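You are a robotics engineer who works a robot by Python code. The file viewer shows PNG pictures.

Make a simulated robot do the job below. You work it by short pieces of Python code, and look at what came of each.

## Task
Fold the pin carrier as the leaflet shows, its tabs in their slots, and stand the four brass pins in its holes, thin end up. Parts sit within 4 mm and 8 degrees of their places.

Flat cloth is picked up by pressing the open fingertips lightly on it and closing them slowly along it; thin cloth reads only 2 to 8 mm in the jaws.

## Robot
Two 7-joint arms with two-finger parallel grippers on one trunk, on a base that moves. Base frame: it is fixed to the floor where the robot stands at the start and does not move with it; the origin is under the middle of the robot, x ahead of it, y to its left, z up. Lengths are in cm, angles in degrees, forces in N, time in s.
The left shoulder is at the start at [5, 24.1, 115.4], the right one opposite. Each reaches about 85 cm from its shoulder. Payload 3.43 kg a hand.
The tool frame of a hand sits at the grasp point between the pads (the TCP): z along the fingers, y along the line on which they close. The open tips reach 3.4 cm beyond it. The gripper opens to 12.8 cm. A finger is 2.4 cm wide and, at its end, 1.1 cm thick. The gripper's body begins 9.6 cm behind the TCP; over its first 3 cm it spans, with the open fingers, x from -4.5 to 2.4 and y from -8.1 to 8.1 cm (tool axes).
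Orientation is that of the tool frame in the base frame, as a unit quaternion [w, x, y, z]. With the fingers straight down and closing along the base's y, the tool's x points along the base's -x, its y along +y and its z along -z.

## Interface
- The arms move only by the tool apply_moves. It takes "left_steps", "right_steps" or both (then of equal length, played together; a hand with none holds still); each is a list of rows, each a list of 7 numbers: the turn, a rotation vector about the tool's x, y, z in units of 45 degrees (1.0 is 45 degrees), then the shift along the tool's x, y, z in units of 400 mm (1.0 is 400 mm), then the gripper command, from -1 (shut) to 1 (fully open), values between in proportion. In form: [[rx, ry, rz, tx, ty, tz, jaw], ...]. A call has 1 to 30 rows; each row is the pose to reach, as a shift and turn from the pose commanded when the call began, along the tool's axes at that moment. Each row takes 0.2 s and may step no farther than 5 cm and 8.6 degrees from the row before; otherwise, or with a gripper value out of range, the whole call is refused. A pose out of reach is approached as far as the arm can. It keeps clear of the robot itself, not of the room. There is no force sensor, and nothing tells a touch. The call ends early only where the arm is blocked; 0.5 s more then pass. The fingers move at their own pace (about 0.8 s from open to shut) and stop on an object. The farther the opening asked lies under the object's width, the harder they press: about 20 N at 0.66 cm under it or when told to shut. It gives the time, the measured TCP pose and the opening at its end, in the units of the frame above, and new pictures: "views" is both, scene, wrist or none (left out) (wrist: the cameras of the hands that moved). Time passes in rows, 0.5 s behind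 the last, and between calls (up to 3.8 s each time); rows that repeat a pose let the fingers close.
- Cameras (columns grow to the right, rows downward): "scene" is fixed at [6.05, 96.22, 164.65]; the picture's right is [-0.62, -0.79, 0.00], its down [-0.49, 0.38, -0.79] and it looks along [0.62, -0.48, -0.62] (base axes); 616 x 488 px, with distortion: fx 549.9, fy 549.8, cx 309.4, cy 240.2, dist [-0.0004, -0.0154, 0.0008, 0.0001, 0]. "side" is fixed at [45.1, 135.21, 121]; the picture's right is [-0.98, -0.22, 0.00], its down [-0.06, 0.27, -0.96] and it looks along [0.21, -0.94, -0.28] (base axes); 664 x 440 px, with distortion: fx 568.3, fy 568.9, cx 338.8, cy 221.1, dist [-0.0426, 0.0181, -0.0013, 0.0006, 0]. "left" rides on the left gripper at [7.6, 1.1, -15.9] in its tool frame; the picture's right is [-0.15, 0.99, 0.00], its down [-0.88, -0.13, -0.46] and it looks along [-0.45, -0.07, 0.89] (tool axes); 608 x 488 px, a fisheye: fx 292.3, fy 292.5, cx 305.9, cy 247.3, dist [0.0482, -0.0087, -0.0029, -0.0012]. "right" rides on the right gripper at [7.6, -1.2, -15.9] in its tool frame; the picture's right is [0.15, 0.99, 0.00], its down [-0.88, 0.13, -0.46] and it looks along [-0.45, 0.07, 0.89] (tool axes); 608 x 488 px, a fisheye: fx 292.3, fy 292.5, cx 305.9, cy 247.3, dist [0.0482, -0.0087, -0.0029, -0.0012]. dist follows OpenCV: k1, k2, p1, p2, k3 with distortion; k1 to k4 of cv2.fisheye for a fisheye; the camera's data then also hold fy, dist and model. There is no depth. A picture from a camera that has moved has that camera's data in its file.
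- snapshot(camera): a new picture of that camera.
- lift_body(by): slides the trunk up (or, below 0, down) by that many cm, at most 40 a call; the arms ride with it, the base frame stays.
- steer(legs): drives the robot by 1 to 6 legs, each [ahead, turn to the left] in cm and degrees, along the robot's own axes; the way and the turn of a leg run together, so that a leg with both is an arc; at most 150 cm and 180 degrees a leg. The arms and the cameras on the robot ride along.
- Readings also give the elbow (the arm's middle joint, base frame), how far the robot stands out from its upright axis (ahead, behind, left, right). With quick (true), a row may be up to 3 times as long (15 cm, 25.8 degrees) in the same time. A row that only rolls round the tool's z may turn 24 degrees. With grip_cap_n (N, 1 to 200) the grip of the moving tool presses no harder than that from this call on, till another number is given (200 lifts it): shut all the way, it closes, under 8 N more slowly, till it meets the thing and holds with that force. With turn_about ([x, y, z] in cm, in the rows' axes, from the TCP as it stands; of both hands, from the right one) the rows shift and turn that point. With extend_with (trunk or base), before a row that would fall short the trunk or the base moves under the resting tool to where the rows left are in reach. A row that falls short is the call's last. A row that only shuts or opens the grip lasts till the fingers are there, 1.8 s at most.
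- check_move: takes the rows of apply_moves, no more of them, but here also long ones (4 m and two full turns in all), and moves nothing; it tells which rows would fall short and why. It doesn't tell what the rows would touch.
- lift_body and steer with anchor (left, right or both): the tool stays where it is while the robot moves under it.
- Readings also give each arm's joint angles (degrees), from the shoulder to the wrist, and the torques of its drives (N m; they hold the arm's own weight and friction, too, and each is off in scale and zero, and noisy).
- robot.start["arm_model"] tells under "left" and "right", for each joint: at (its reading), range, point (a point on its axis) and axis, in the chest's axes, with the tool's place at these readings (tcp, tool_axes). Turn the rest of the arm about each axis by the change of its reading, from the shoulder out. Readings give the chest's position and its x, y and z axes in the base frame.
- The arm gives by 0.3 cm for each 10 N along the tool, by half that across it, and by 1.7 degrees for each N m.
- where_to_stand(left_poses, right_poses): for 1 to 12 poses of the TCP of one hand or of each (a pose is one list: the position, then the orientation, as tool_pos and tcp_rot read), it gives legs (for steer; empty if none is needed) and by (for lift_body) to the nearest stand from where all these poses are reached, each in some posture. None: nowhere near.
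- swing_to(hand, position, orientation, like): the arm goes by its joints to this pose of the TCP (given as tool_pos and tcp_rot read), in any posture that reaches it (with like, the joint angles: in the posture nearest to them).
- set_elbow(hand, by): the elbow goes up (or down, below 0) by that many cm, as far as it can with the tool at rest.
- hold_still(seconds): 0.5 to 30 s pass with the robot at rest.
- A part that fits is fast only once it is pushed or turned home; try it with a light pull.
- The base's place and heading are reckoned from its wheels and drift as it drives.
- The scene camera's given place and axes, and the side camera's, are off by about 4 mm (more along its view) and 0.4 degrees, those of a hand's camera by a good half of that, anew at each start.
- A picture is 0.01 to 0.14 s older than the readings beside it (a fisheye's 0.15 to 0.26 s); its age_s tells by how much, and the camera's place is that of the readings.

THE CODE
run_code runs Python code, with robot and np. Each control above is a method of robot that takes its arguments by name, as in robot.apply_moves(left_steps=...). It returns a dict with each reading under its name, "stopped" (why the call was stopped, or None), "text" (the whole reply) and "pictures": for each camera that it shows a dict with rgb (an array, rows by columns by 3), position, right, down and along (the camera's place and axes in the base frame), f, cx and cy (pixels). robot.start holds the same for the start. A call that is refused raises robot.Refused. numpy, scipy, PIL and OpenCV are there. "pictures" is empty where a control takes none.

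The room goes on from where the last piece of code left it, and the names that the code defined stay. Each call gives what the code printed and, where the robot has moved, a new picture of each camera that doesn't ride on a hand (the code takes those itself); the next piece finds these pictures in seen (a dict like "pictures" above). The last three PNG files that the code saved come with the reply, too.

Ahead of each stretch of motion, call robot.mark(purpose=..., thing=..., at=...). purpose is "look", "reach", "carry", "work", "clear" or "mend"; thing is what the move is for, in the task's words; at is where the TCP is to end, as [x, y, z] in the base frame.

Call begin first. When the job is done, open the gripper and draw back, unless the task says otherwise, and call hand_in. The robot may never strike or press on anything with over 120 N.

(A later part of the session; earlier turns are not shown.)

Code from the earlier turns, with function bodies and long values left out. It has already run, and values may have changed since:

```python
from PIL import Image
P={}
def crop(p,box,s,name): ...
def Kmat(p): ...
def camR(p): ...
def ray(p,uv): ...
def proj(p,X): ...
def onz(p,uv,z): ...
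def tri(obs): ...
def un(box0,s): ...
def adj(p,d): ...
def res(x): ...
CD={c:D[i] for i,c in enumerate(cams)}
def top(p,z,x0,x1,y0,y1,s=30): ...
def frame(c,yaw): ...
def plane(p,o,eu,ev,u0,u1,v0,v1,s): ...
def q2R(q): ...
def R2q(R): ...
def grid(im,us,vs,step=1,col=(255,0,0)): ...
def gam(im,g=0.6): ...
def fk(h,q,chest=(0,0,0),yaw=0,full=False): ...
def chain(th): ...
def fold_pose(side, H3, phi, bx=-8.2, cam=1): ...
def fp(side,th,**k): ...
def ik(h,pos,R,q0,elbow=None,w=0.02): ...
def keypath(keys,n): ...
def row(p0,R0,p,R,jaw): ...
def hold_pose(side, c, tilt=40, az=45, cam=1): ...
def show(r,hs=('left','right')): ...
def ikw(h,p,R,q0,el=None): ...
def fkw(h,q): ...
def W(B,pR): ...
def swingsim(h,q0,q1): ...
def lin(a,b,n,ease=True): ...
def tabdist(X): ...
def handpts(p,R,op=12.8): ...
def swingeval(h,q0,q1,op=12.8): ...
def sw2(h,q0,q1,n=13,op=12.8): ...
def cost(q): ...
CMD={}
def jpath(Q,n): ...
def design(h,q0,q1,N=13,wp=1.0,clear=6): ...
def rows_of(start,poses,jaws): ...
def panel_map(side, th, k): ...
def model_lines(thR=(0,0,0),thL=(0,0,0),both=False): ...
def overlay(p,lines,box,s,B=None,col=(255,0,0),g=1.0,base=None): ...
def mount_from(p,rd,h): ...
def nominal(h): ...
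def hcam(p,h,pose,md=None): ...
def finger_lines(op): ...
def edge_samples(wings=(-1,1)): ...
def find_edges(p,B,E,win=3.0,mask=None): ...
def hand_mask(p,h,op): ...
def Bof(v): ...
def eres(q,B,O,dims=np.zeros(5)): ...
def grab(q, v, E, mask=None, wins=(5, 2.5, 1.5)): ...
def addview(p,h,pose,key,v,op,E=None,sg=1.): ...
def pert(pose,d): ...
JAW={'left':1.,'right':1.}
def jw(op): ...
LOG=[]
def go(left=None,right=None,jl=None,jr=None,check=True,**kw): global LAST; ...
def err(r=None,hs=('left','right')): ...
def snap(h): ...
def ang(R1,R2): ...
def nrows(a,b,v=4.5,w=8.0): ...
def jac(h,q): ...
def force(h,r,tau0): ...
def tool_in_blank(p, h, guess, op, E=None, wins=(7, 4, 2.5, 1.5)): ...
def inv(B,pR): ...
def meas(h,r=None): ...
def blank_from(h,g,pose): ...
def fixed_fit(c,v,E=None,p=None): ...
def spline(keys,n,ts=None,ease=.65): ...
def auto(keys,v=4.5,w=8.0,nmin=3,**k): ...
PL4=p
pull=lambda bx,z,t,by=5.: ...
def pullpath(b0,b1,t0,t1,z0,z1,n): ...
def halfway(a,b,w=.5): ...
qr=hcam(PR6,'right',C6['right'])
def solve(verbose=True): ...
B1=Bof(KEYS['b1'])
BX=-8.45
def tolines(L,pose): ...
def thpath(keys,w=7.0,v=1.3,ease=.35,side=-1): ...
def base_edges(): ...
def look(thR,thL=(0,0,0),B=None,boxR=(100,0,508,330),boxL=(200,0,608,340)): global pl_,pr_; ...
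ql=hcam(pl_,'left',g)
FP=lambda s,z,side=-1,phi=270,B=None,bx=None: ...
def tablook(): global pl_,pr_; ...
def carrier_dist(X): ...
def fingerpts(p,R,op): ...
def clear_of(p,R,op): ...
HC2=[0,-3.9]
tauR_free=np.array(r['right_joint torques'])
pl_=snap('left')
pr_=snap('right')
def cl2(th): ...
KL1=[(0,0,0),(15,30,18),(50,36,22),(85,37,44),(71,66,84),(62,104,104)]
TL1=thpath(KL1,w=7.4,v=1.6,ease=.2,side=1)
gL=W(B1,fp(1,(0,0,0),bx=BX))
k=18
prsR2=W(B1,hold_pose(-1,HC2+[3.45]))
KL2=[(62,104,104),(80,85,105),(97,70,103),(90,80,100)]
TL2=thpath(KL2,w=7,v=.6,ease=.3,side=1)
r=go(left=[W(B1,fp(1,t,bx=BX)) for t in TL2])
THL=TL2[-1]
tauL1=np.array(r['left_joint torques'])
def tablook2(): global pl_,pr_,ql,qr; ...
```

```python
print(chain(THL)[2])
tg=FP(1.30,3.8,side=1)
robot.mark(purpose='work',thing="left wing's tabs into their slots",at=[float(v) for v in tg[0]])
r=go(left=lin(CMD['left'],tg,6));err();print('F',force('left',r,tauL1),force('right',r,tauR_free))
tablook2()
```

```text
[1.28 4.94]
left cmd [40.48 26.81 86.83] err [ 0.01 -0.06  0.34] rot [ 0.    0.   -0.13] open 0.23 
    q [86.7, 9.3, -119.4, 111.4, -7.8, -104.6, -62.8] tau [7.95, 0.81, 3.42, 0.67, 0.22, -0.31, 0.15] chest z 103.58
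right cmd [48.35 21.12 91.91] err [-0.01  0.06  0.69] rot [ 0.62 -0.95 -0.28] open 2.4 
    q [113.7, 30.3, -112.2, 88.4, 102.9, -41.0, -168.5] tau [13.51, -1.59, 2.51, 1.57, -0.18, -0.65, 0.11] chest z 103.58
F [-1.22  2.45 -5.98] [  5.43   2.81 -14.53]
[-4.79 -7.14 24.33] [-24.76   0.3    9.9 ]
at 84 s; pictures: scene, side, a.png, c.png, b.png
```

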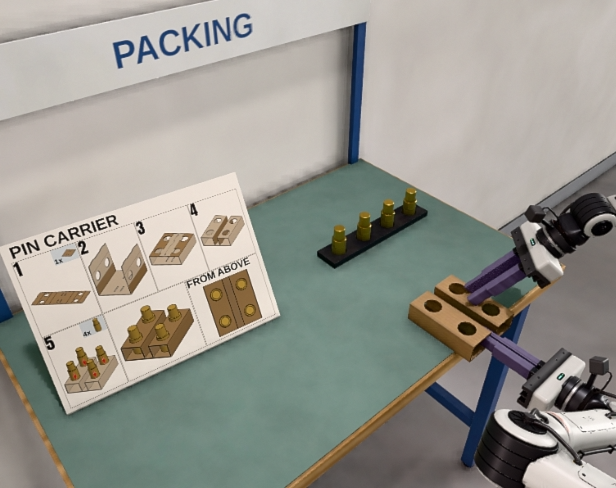

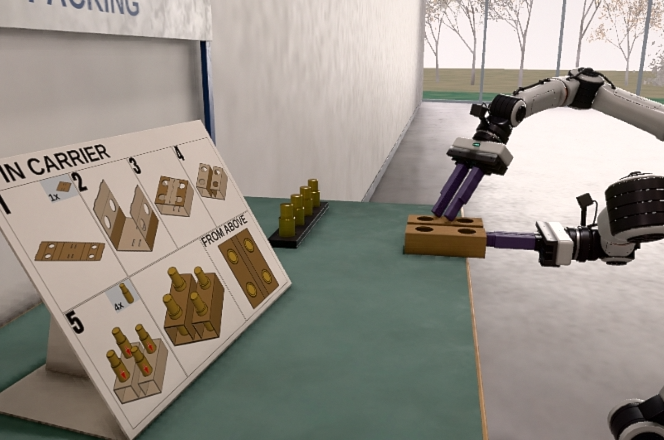

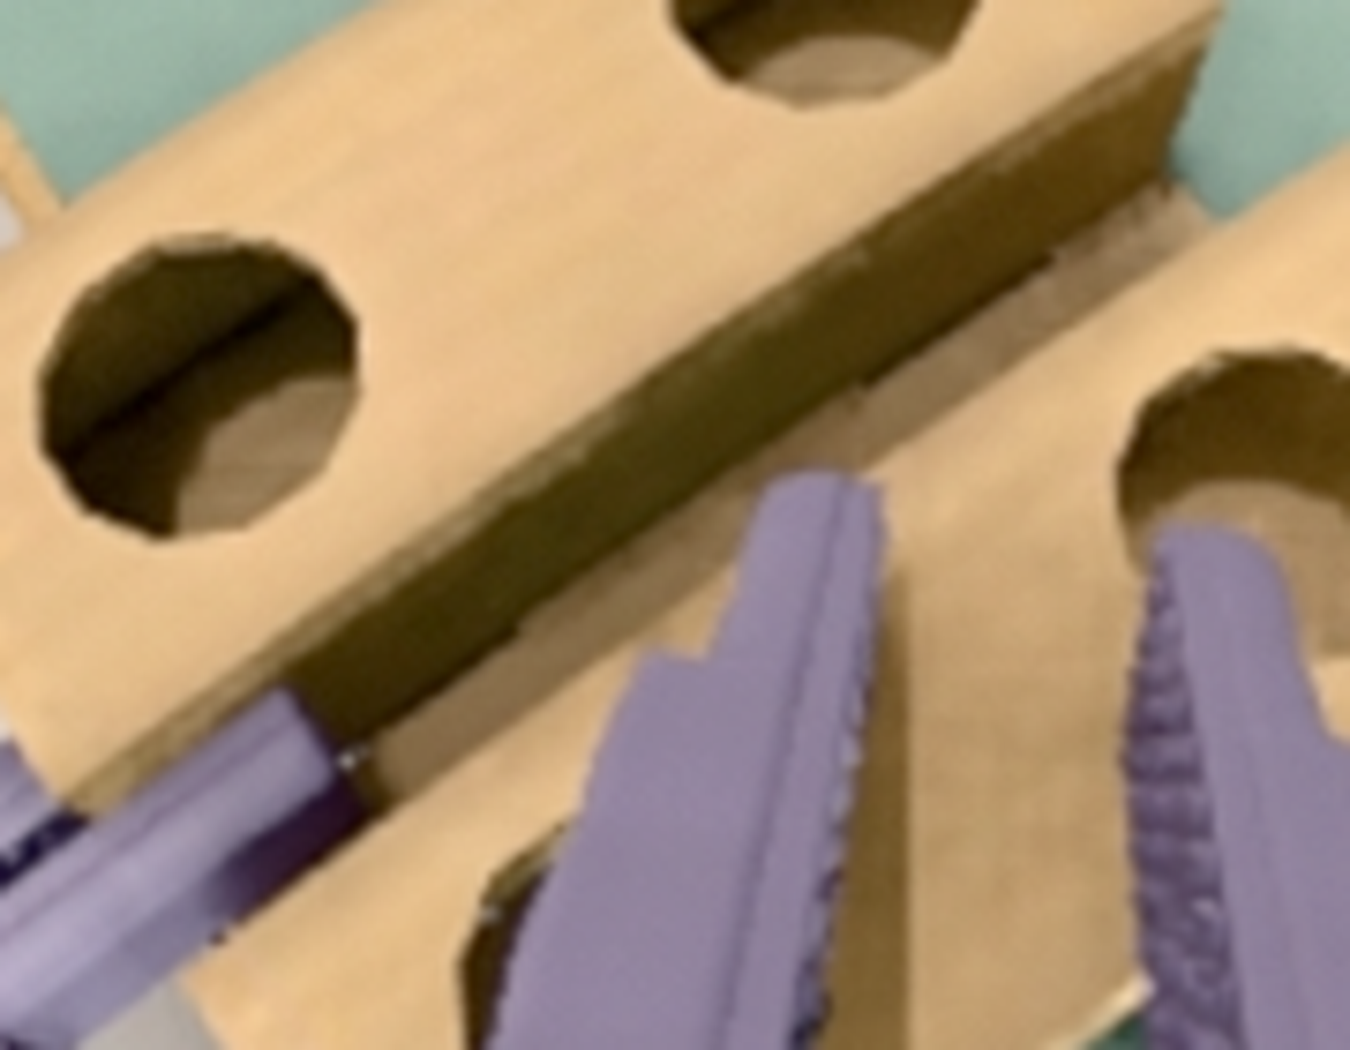

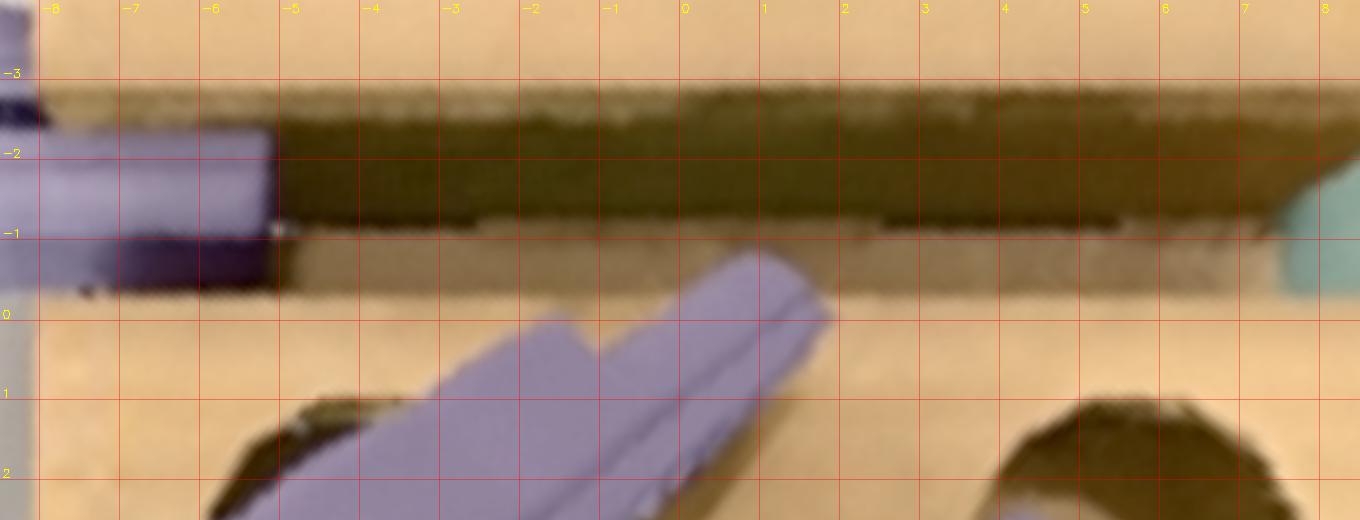

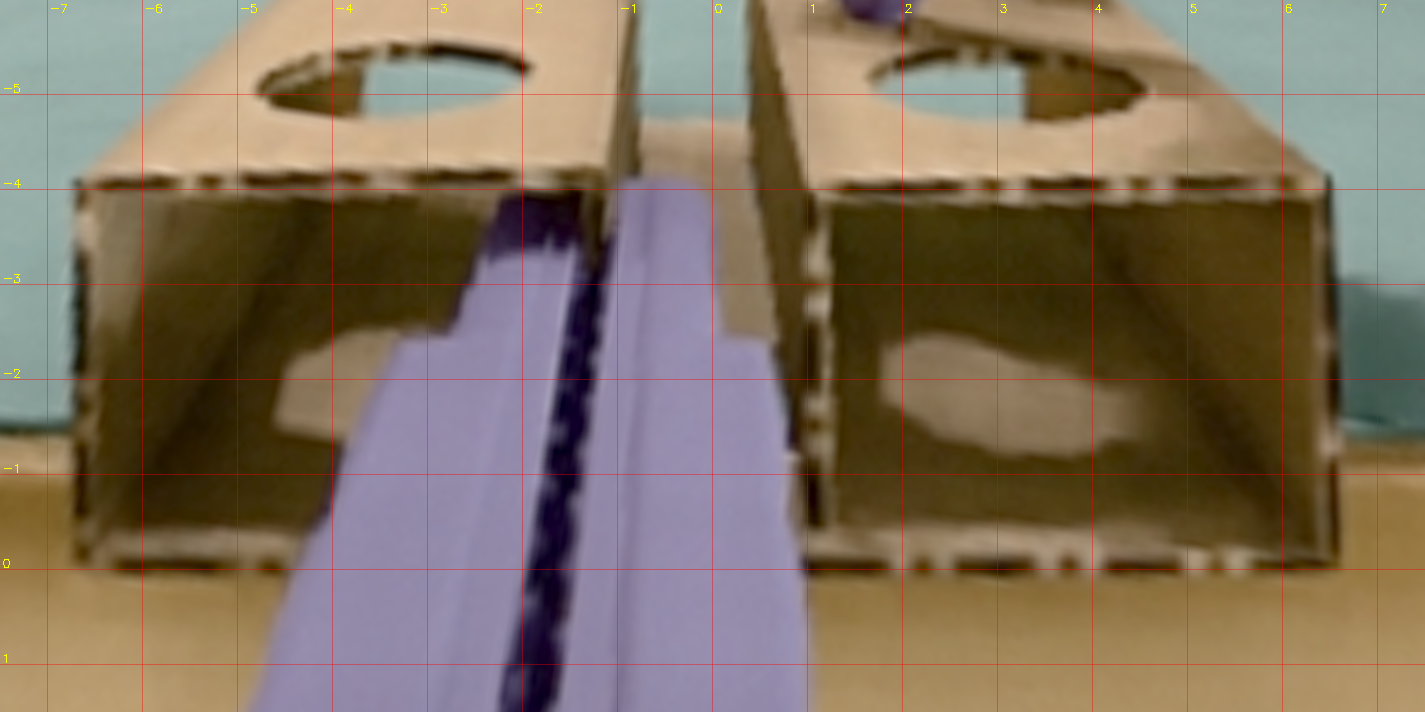

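```python
robot.mark(purpose='work',thing="left wing's tabs pushed home and tried",at=[float(v) for v in FP(1.3,3.45,side=1)[0]])
r=go(left=[FP(1.3,3.6,side=1),FP(1.3,3.42,side=1)]);err(hs=['left']);print('F',force('left',r,tauL1))
pa=snap('left');ma=meas('left')
r=go(left=[FP(1.3,3.8,side=1),FP(1.3,4.15,side=1),FP(1.3,4.4,side=1)]);err();print('F',force('left',r,tauL1),force('right',r,tauR_free))
tablook2()
im,us,vs=plane(hcam(pa,'left',inv(B1,ma)),[-7.5,0,0],[0,-1,0],[0,0,-1],-7.5,7.5,-6,1.5,95)
Image.fromarray(grid(gam(im,.7),us,vs)).save('d.png')
```

```text
left cmd [40.48 26.81 86.45] err [ 0.02 -0.09  0.56] rot [ 0.5  -0.63 -0.13] open 0.23 
    q [86.3, 9.0, -119.8, 110.8, -8.4, -104.8, -62.8] tau [6.83, 1.87, 2.78, 1.57, 1.15, 0.46, 0.29] chest z 103.62
F [ -1.29   1.61 -10.51]
left cmd [40.48 26.81 87.43] err [ 0.02  0.06 -0.03] rot [ 0.08  0.   -0.37] open 0.23 
    q [87.0, 9.6, -119.0, 111.9, -7.6, -104.6, -63.1] tau [11.8, 0.81, 5.5, 0.69, -1.16, -0.73, -0.01] chest z 103.62
right cmd [48.35 21.12 91.91] err [0.   0.09 0.81] rot [ 0.58 -0.78  0.03] open 2.4 
    q [113.7, 30.4, -112.1, 88.4, 103.0, -41.1, -168.5] tau [12.27, -1.75, 2.69, 1.76, -0.22, -0.51, 0.09] chest z 103.62
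F [-1.02  1.38  0.41] [  6.64   4.38 -15.92]
[-4.71 -7.12 24.46] [-24.74   0.48  10.13]
at 85 s; pictures: scene, side, c.png, b.png, d.png
```

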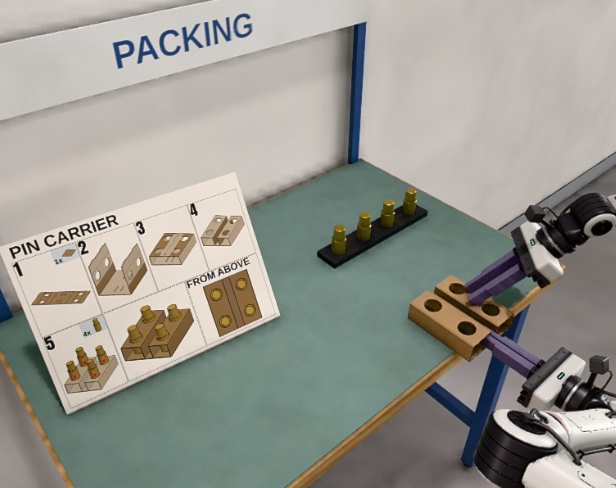

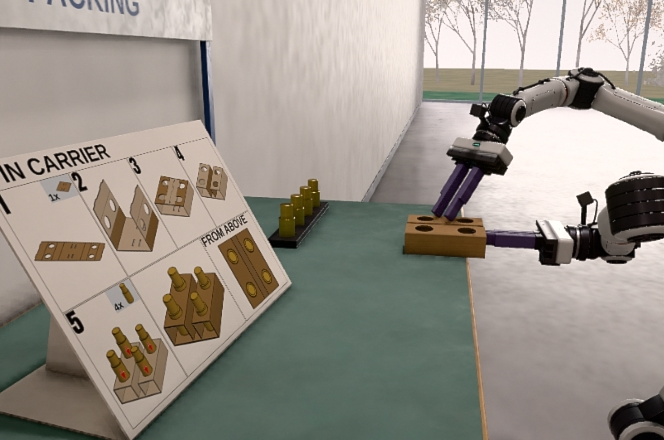

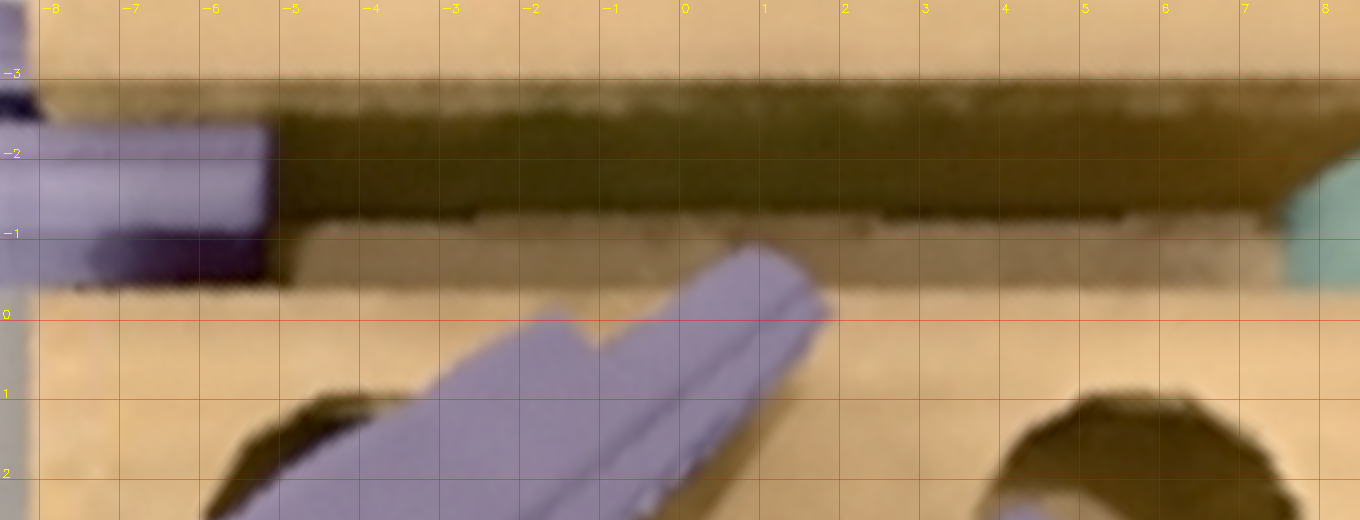

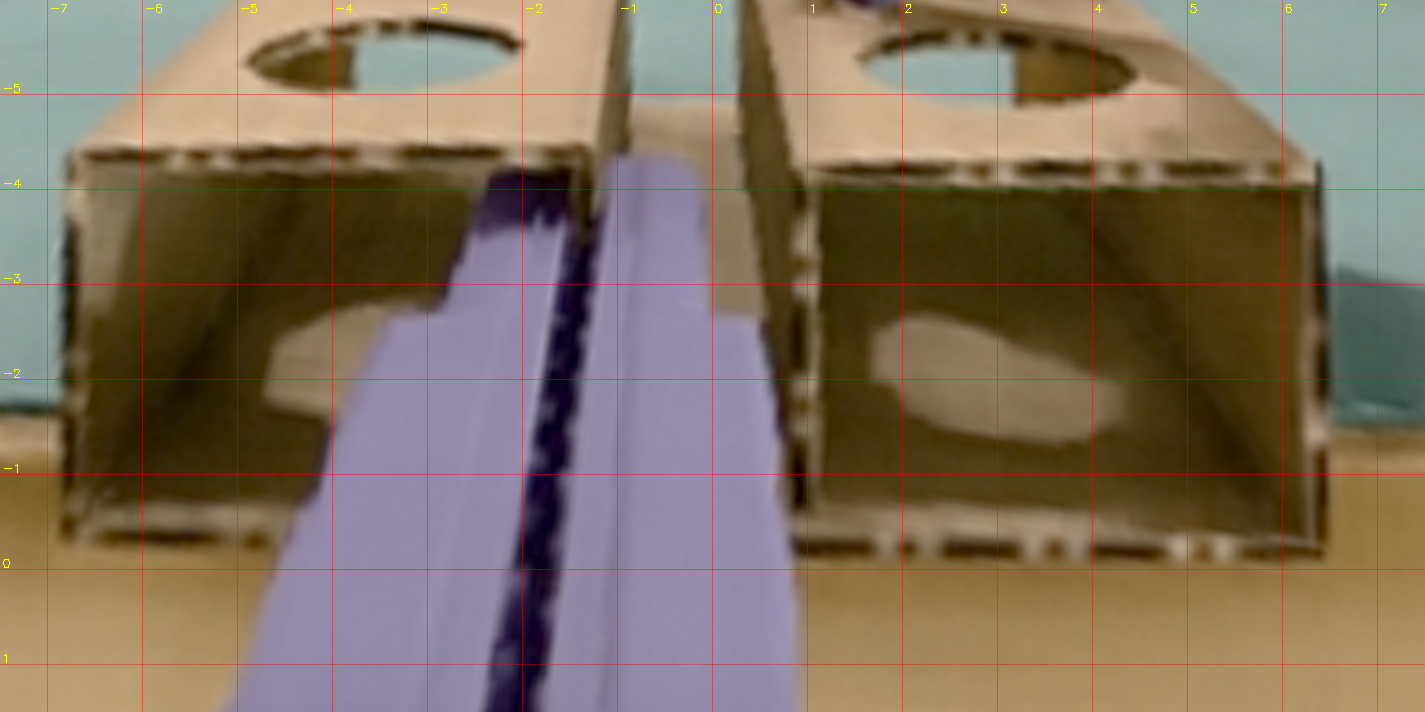

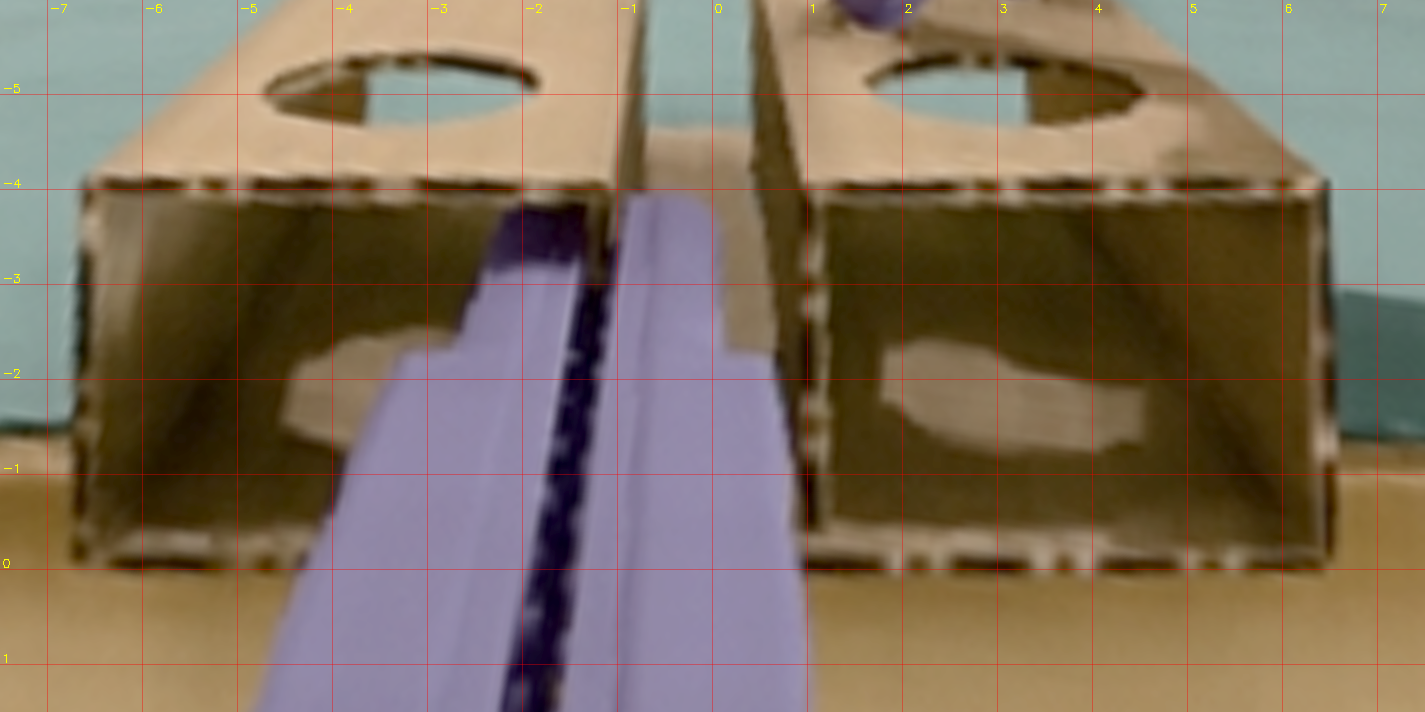

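```python
BK=10.9
ex1=B1[1][:,0];B2=(B1[0]+BK*ex1+B1[1]@[0,.1,0],B1[1])
pinpose=lambda c,tilt=35,az=12:W((np.zeros(3),B1[1]),hold_pose(-1,B1[1].T@np.array(c,float),tilt=tilt,az=az))
waitR=pinpose([58,9,97.5])
pr=auto([CMD['right'],(CMD['right'][0]+[0,-.2,2.2],CMD['right'][1]),(CMD['right'][0]+[2,-4,6.5],halfway(CMD['right'],waitR,.3)[1]),waitR],v=2.5,w=7,nmin=14)
pl=[CMD['left']]*2+auto([CMD['left'],FP(1.3,4.55,side=1,bx=BX+2),FP(1.3,4.55,side=1,bx=BX+BK-1),FP(1.3,4.0,side=1,bx=BX+BK)],v=1.6,nmin=11)
print(len(pl),len(pr),[round(float(tabdist(p+np.array([[-4.5,0,-9.6],[-1.3,0,-8],[-1.2,0,3.4]])@R.T).min()),1) for p,R in pl])
robot.mark(purpose='carry',thing='folded pin carrier, back onto the table',at=[float(v) for v in pl[-1][0]])
r=go(left=pl,right=pr,jr=np.r_[[JAW['right']]*4,np.linspace(JAW['right'],jw(4.6),5)[1:]]);err();print('F',force('left',r,tauL1))
pl_=snap('left');pr_=snap('right');PRw=pr_;MRw=halfway(CMD['right'],meas('right'))
L=model_lines((90,90,90),(90,90,90),both=True)
Image.fromarray(overlay(hcam(pl_,'left',meas('left')),L,(170,100,470,330),3.5,B2,g=.8)).save('a.png')
Image.fromarray(overlay(hcam(pr_,'right',MRw),L,(0,0,608,400),2.2,B2)).save('b.png')
```

```text
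13 14 [1.3, 1.3, 1.4, 1.4, 1.4, 1.4, 1.4, 1.4, 1.4, 1.4, 1.4, 1.2, 0.9]
left cmd [51.36 27.39 87.03] err [ 0.07 -0.01 -0.07] rot [ 0.   -0.16 -0.13] open 0.21 
    q [87.3, 9.1, -118.1, 90.9, -6.9, -84.1, -61.4] tau [11.59, 0.68, 5.13, 0.17, -0.49, -0.19, 0.05] chest z 103.72
right cmd [ 57.07   8.75 100.97] err [ 0.   -0.04 -0.01] rot [ 0.15 -0.09  0.18] open 4.59 
    q [121.3, 25.3, -116.1, 64.9, 106.0, -59.8, -155.0] tau [23.57, -1.32, 6.62, -0.04, -0.38, 0.59, 0.21] chest z 103.72
F [ 2.43  0.57 -2.58]
at 89 s; pictures: scene, side, a.png, b.png
```

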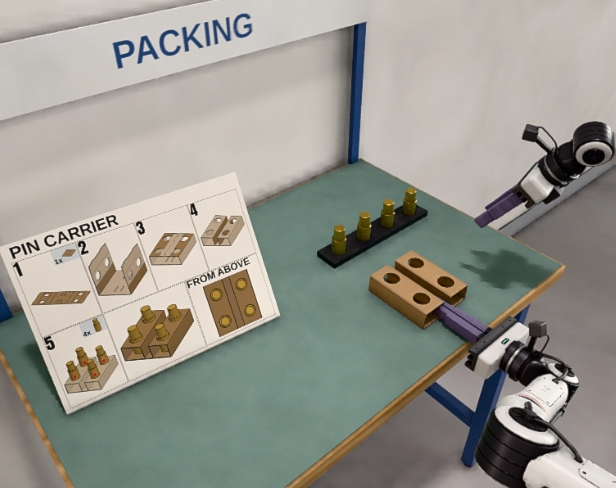

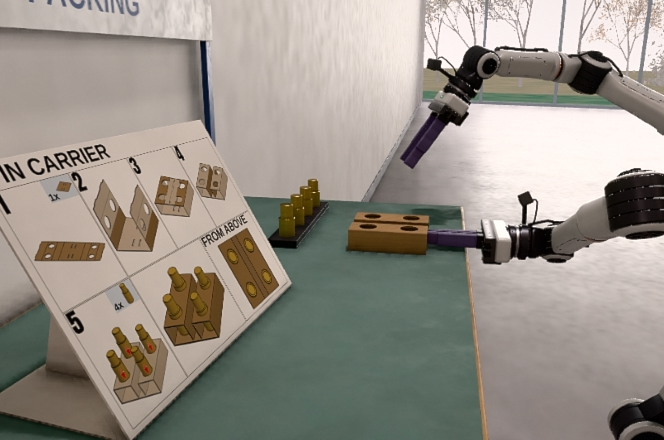

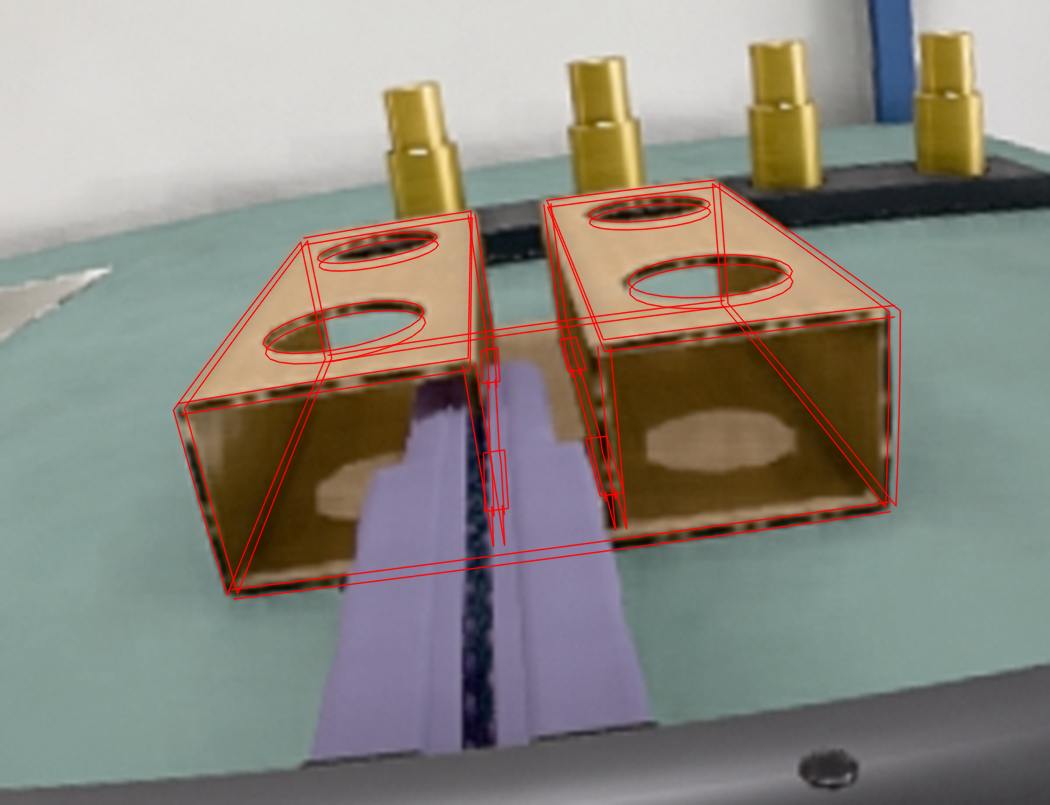

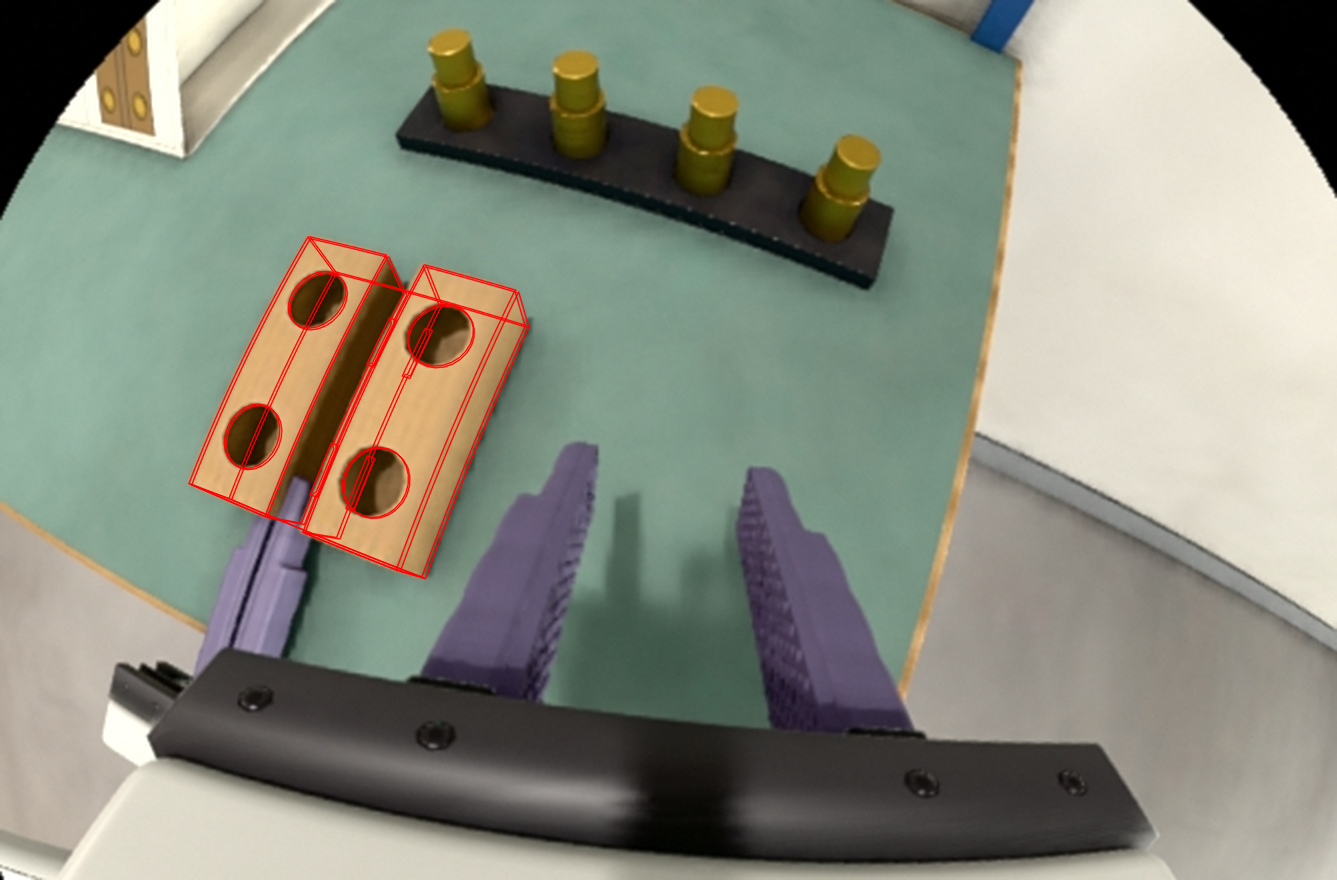

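```python
out=FP(1.3,4.15,side=1,bx=BX+BK-4.5)
robot.mark(purpose='clear',thing='folded pin carrier',at=[float(v) for v in out[0]])
r=go(left=[CMD['left'],CMD['left']]+lin(CMD['left'],out,4),jl=jw(1.1));err(hs=['left'])
pl_=snap('left');PLc=pl_;MLc=halfway(CMD['left'],meas('left'))
im,us,vs=plane(hcam(pl_,'left',inv(B2,MLc)),[-7.5,0,0],[0,-1,0],[0,0,-1],-7.5,7.5,-6,1.5,95)
Image.fromarray(grid(gam(im,.7),us,vs)).save('b.png')
crop(gam(PL4['rgb'],.8),(245,35,565,170),4.5,'a.png')
crop(gam(PRw['rgb'],.8),(170,0,420,140),5.5,'c.png')
print(onz(adj(P['scene'],CD['scene']),(66,414),85.3))
```

```text
left cmd [46.87 27.15 87.18] err [0.04 0.06 0.01] rot [ 0.   -0.16 -0.13] open 1.12 
    q [87.1, 9.8, -119.0, 99.9, -7.5, -92.7, -61.6] tau [12.19, 0.02, 6.03, 0.62, -1.06, -0.62, 0.03] chest z 104.1
[75.24 94.68 85.3 ]
at 91 s; pictures: scene, side, b.png, a.png, c.png
```

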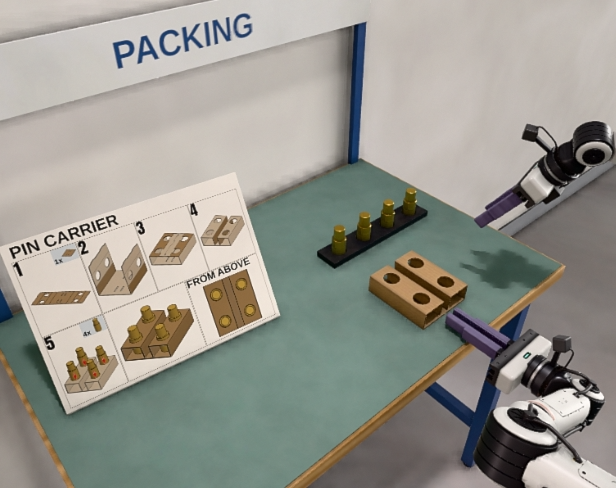

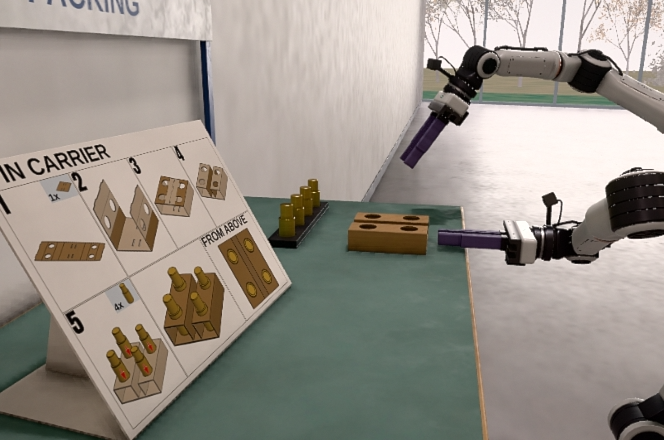

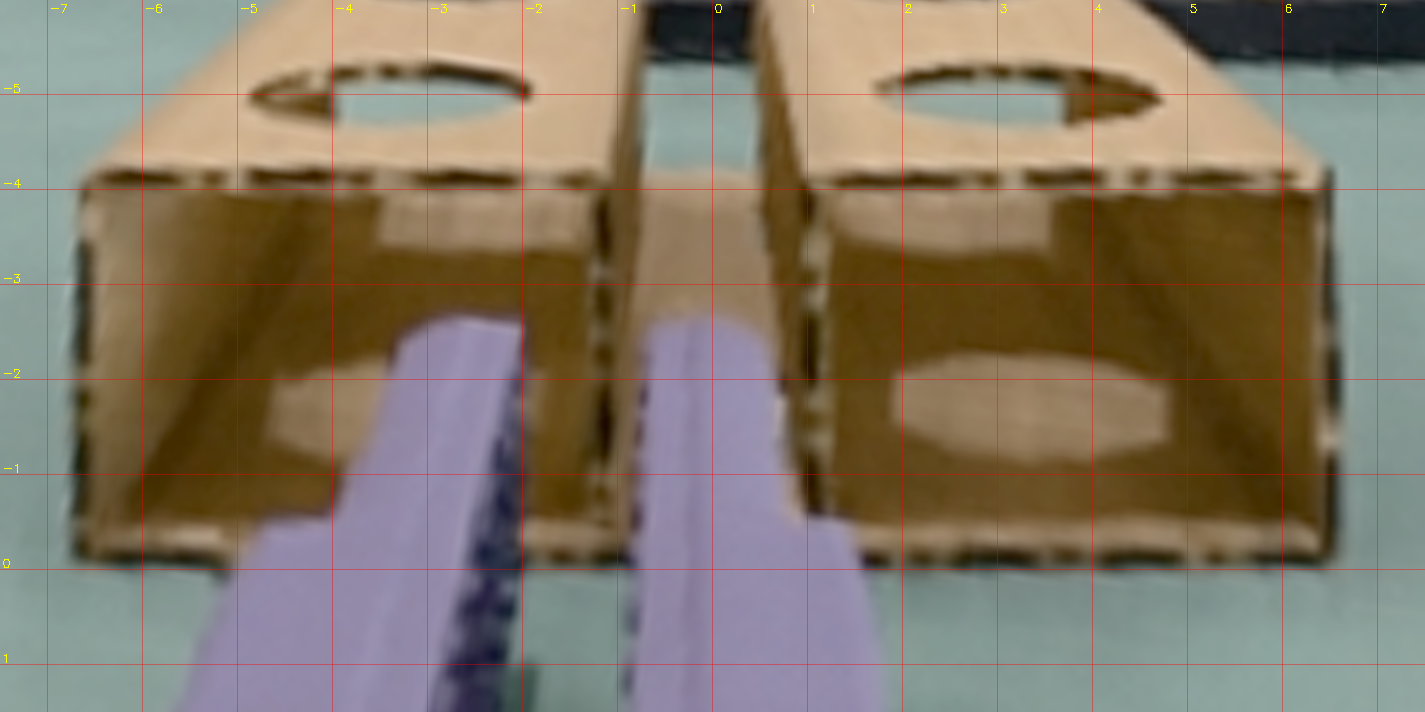

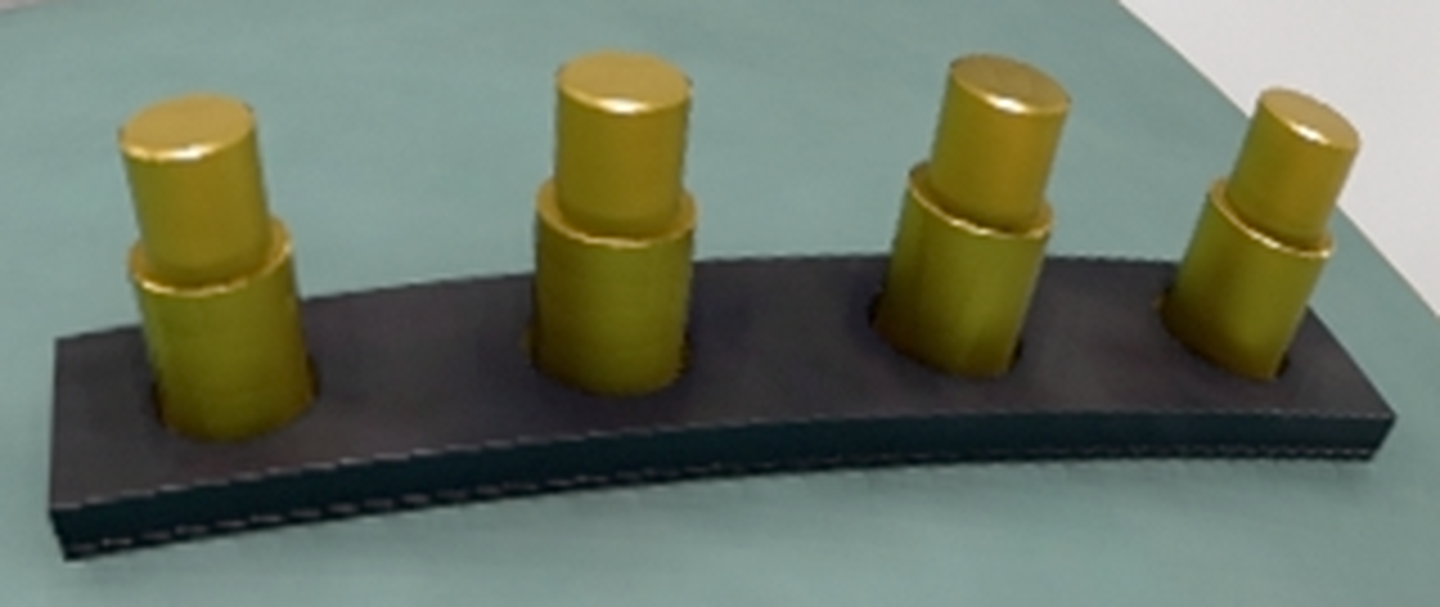

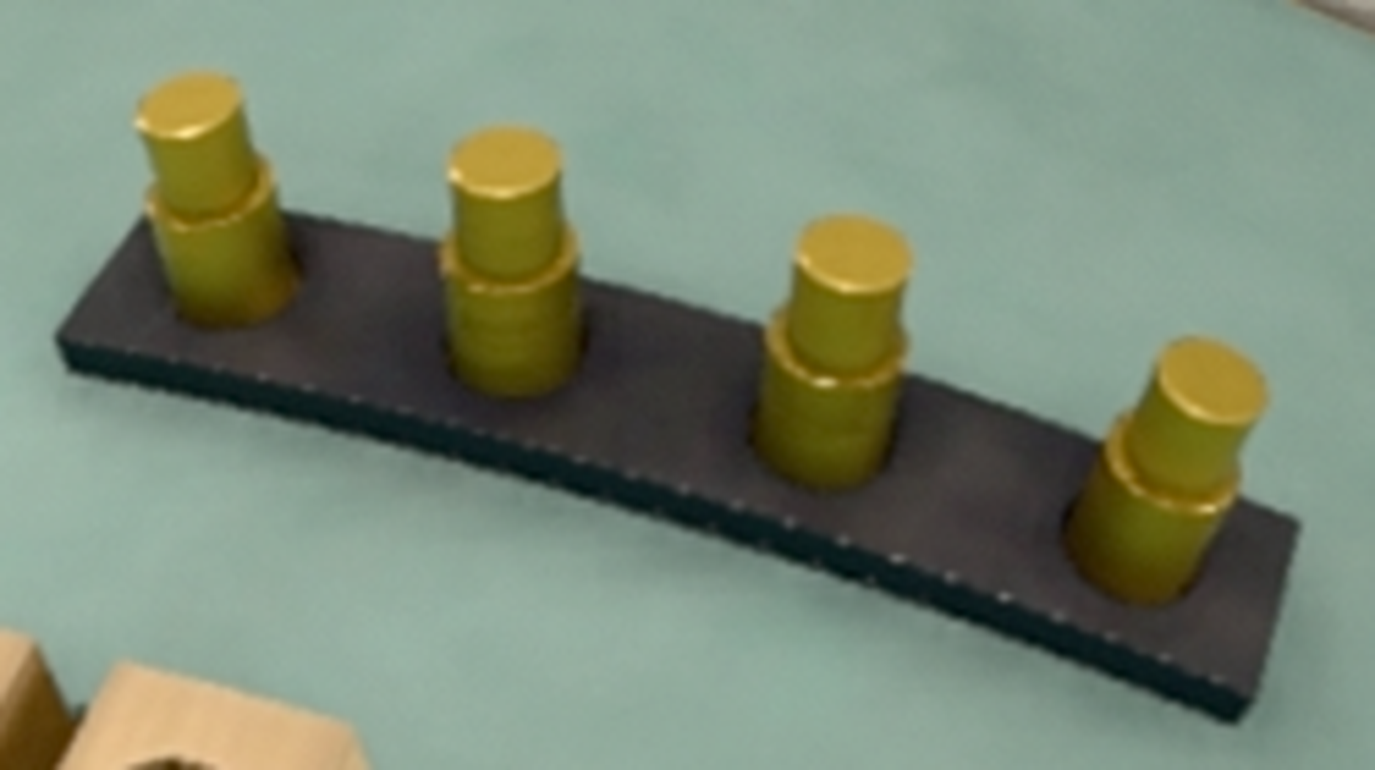

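```python
r4=[r for c,r in LOG if abs(r['left_tool_pos'][0]-66.18)<.05][0];q4=hcam(PL4,'left',meas('left',r4));qw=hcam(PRw,'right',MRw)
a=un((245,35),4.5);c=un((170,0),5.5)
T4=[a(187,127),a(625,81),a(1010,84),a(1308,119)];Tw=[c(189,106),c(505,162),c(853,255),c(1211,381)]
PINS=[]
for u,v in zip(T4,Tw):
    X,e=tri([(q4,u),(qw,v)]);PINS.append(X);print(X,e)
PINS=np.array(PINS)
def pin_lines(top,q,r1=1.2,r2=1.5,h1=3.0,h=7.2,ax=(0,0,1)):
    ax=np.array(ax,float);e1=np.cross(ax,top-q['position']);e1/=np.linalg.norm(e1);e2=np.cross(ax,e1);an=np.linspace(0,2*np.pi,40)[:,None]
    cir=lambda d,r:top-d*ax+r*(np.cos(an)*e1+np.sin(an)*e2)
    L=[cir(0,r1),cir(h1,r2),cir(h,r2)]
    for s in(-1,1):L+=[np.array([top+s*r1*e1,top-h1*ax+s*r1*e1]),np.array([top-h1*ax+s*r2*e1,top-h*ax+s*r2*e1])]
    return L
Image.fromarray(overlay(q4,sum([pin_lines(t,q4) for t in PINS],[]),(245,35,565,170),4.5,g=.8)).save('a.png')
n=np.array([-1,0,0.]);ims=[]
for q,i in((q4,1),(qw,2),(hcam(PLc,'left',MLc),2)):
    e1=np.cross([0,0,1],PINS[i]-q['position']);e1/=np.linalg.norm(e1)
    im,us,vs=plane(q,[PINS[i][0],PINS[i][1],85],-e1,[0,0,-1],-2.5,2.5,-9,1,85);ims.append(grid(gam(im,.7),us,vs,.5))
Image.fromarray(np.hstack(ims)).save('b.png')
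print(tri([(q4,a(1394,413)),(qw,c(1253,697))]),tri([(q4,a(1373,460)),(qw,c(1240,724))]),tri([(q4,a(52,510)),(qw,c(57,336))]))
```

```text
[80.21 31.06 92.53] [array([-0.4, -0.5]), array([0.2, 0.3])]
[80.59 23.07 92.54] [array([-0.4, -0.6]), array([0.1, 0.5])]
[80.96 15.1  92.53] [array([-0.2, -0.5]), array([0. , 0.4])]
[81.49  7.06 92.42] [array([-0.2, -0.5]), array([-0. ,  0.5])]
(array([78.73,  3.01, 86.24]), [array([0.1, 0.2]), array([ 0. , -0.2])]) (array([78.84,  2.8 , 84.67]), [array([-0.2, -0.7]), array([-0.1,  0.6])]) (array([77.15, 34.82, 86.29]), [array([-0.4, -0.5]), array([0.1, 0.4])])
at 91 s; pictures: a.png, b.png
```

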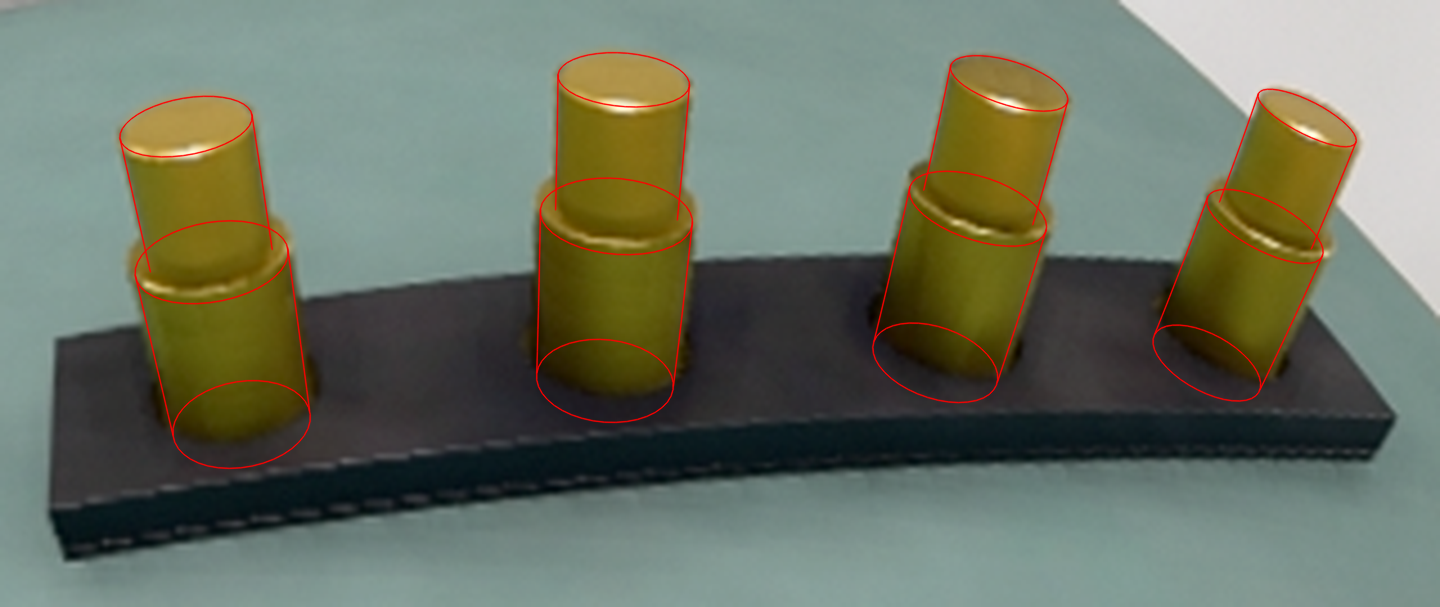

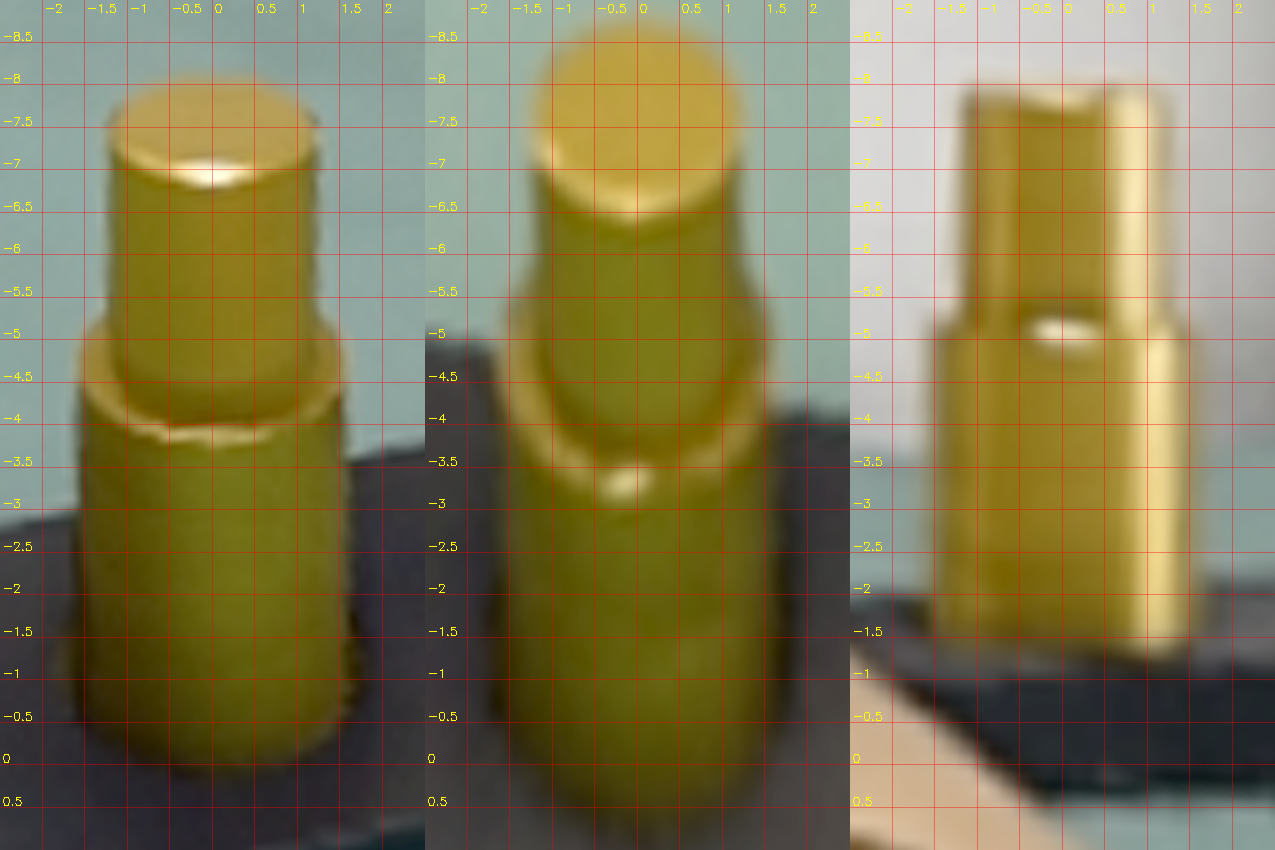

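```python
pinpose=lambda c,tilt=42,az=13:W((np.zeros(3),B1[1]),hold_pose(-1,B1[1].T@np.array(c,float),tilt=tilt,az=az))
parkL=W((np.zeros(3),B1[1]),hold_pose(1,B1[1].T@np.array([42,50,93.]),tilt=62,az=15))
waitR=pinpose([57.5,7,97.3])
pl=auto([CMD['left'],(CMD['left'][0]+[-2.5,1,2.5],CMD['left'][1]),(np.array([41,38,94.]),halfway(CMD['left'],parkL,.5)[1]),parkL],v=3.5,w=7)
print(len(pl),[round(float(tabdist(handpts(p,R,3)).min()),1) for p,R in pl])
robot.mark(purpose='clear',thing='folded pin carrier',at=[float(v) for v in parkL[0]])
r=go(left=pl,right=lin(CMD['right'],waitR,len(pl)),jl=np.r_[[JAW['left']]*3,np.linspace(JAW['left'],jw(4),4)[1:]]);err()
print(r['stands out'],r['left_elbow'],r['right_elbow'])
```

```text
12 [1.9, 3.1, 4.3, 5.4, 6.2, 6.9, 7.3, 7.7, 8.0, 8.1, 8.1, 8.1]
left cmd [39.61 50.51 95.66] err [-0.07 -0.01 -0.02] rot [ 0.15 -0.12 -0.14] open 4.05 
    q [125.2, 72.8, -122.8, 129.7, 44.5, -42.9, -114.7] tau [7.86, -3.79, 6.82, -0.53, -0.7, 0.3, 0.06] chest z 103.98
right cmd [ 56.17   6.62 100.63] err [ 0.06 -0.15  0.01] rot [-0.1  -0.01 -0.08] open 4.59 
    q [123.6, 33.8, -118.2, 78.1, 97.9, -51.0, -148.5] tau [20.3, -2.91, 7.84, 0.08, -0.43, 0.53, 0.06] chest z 103.98
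[72.0, 28.0, 60.0, 47.3] [-1.18, 76.88, 109.39] [16.8, -15.75, 118.09]
at 94 s; pictures: scene, side
```

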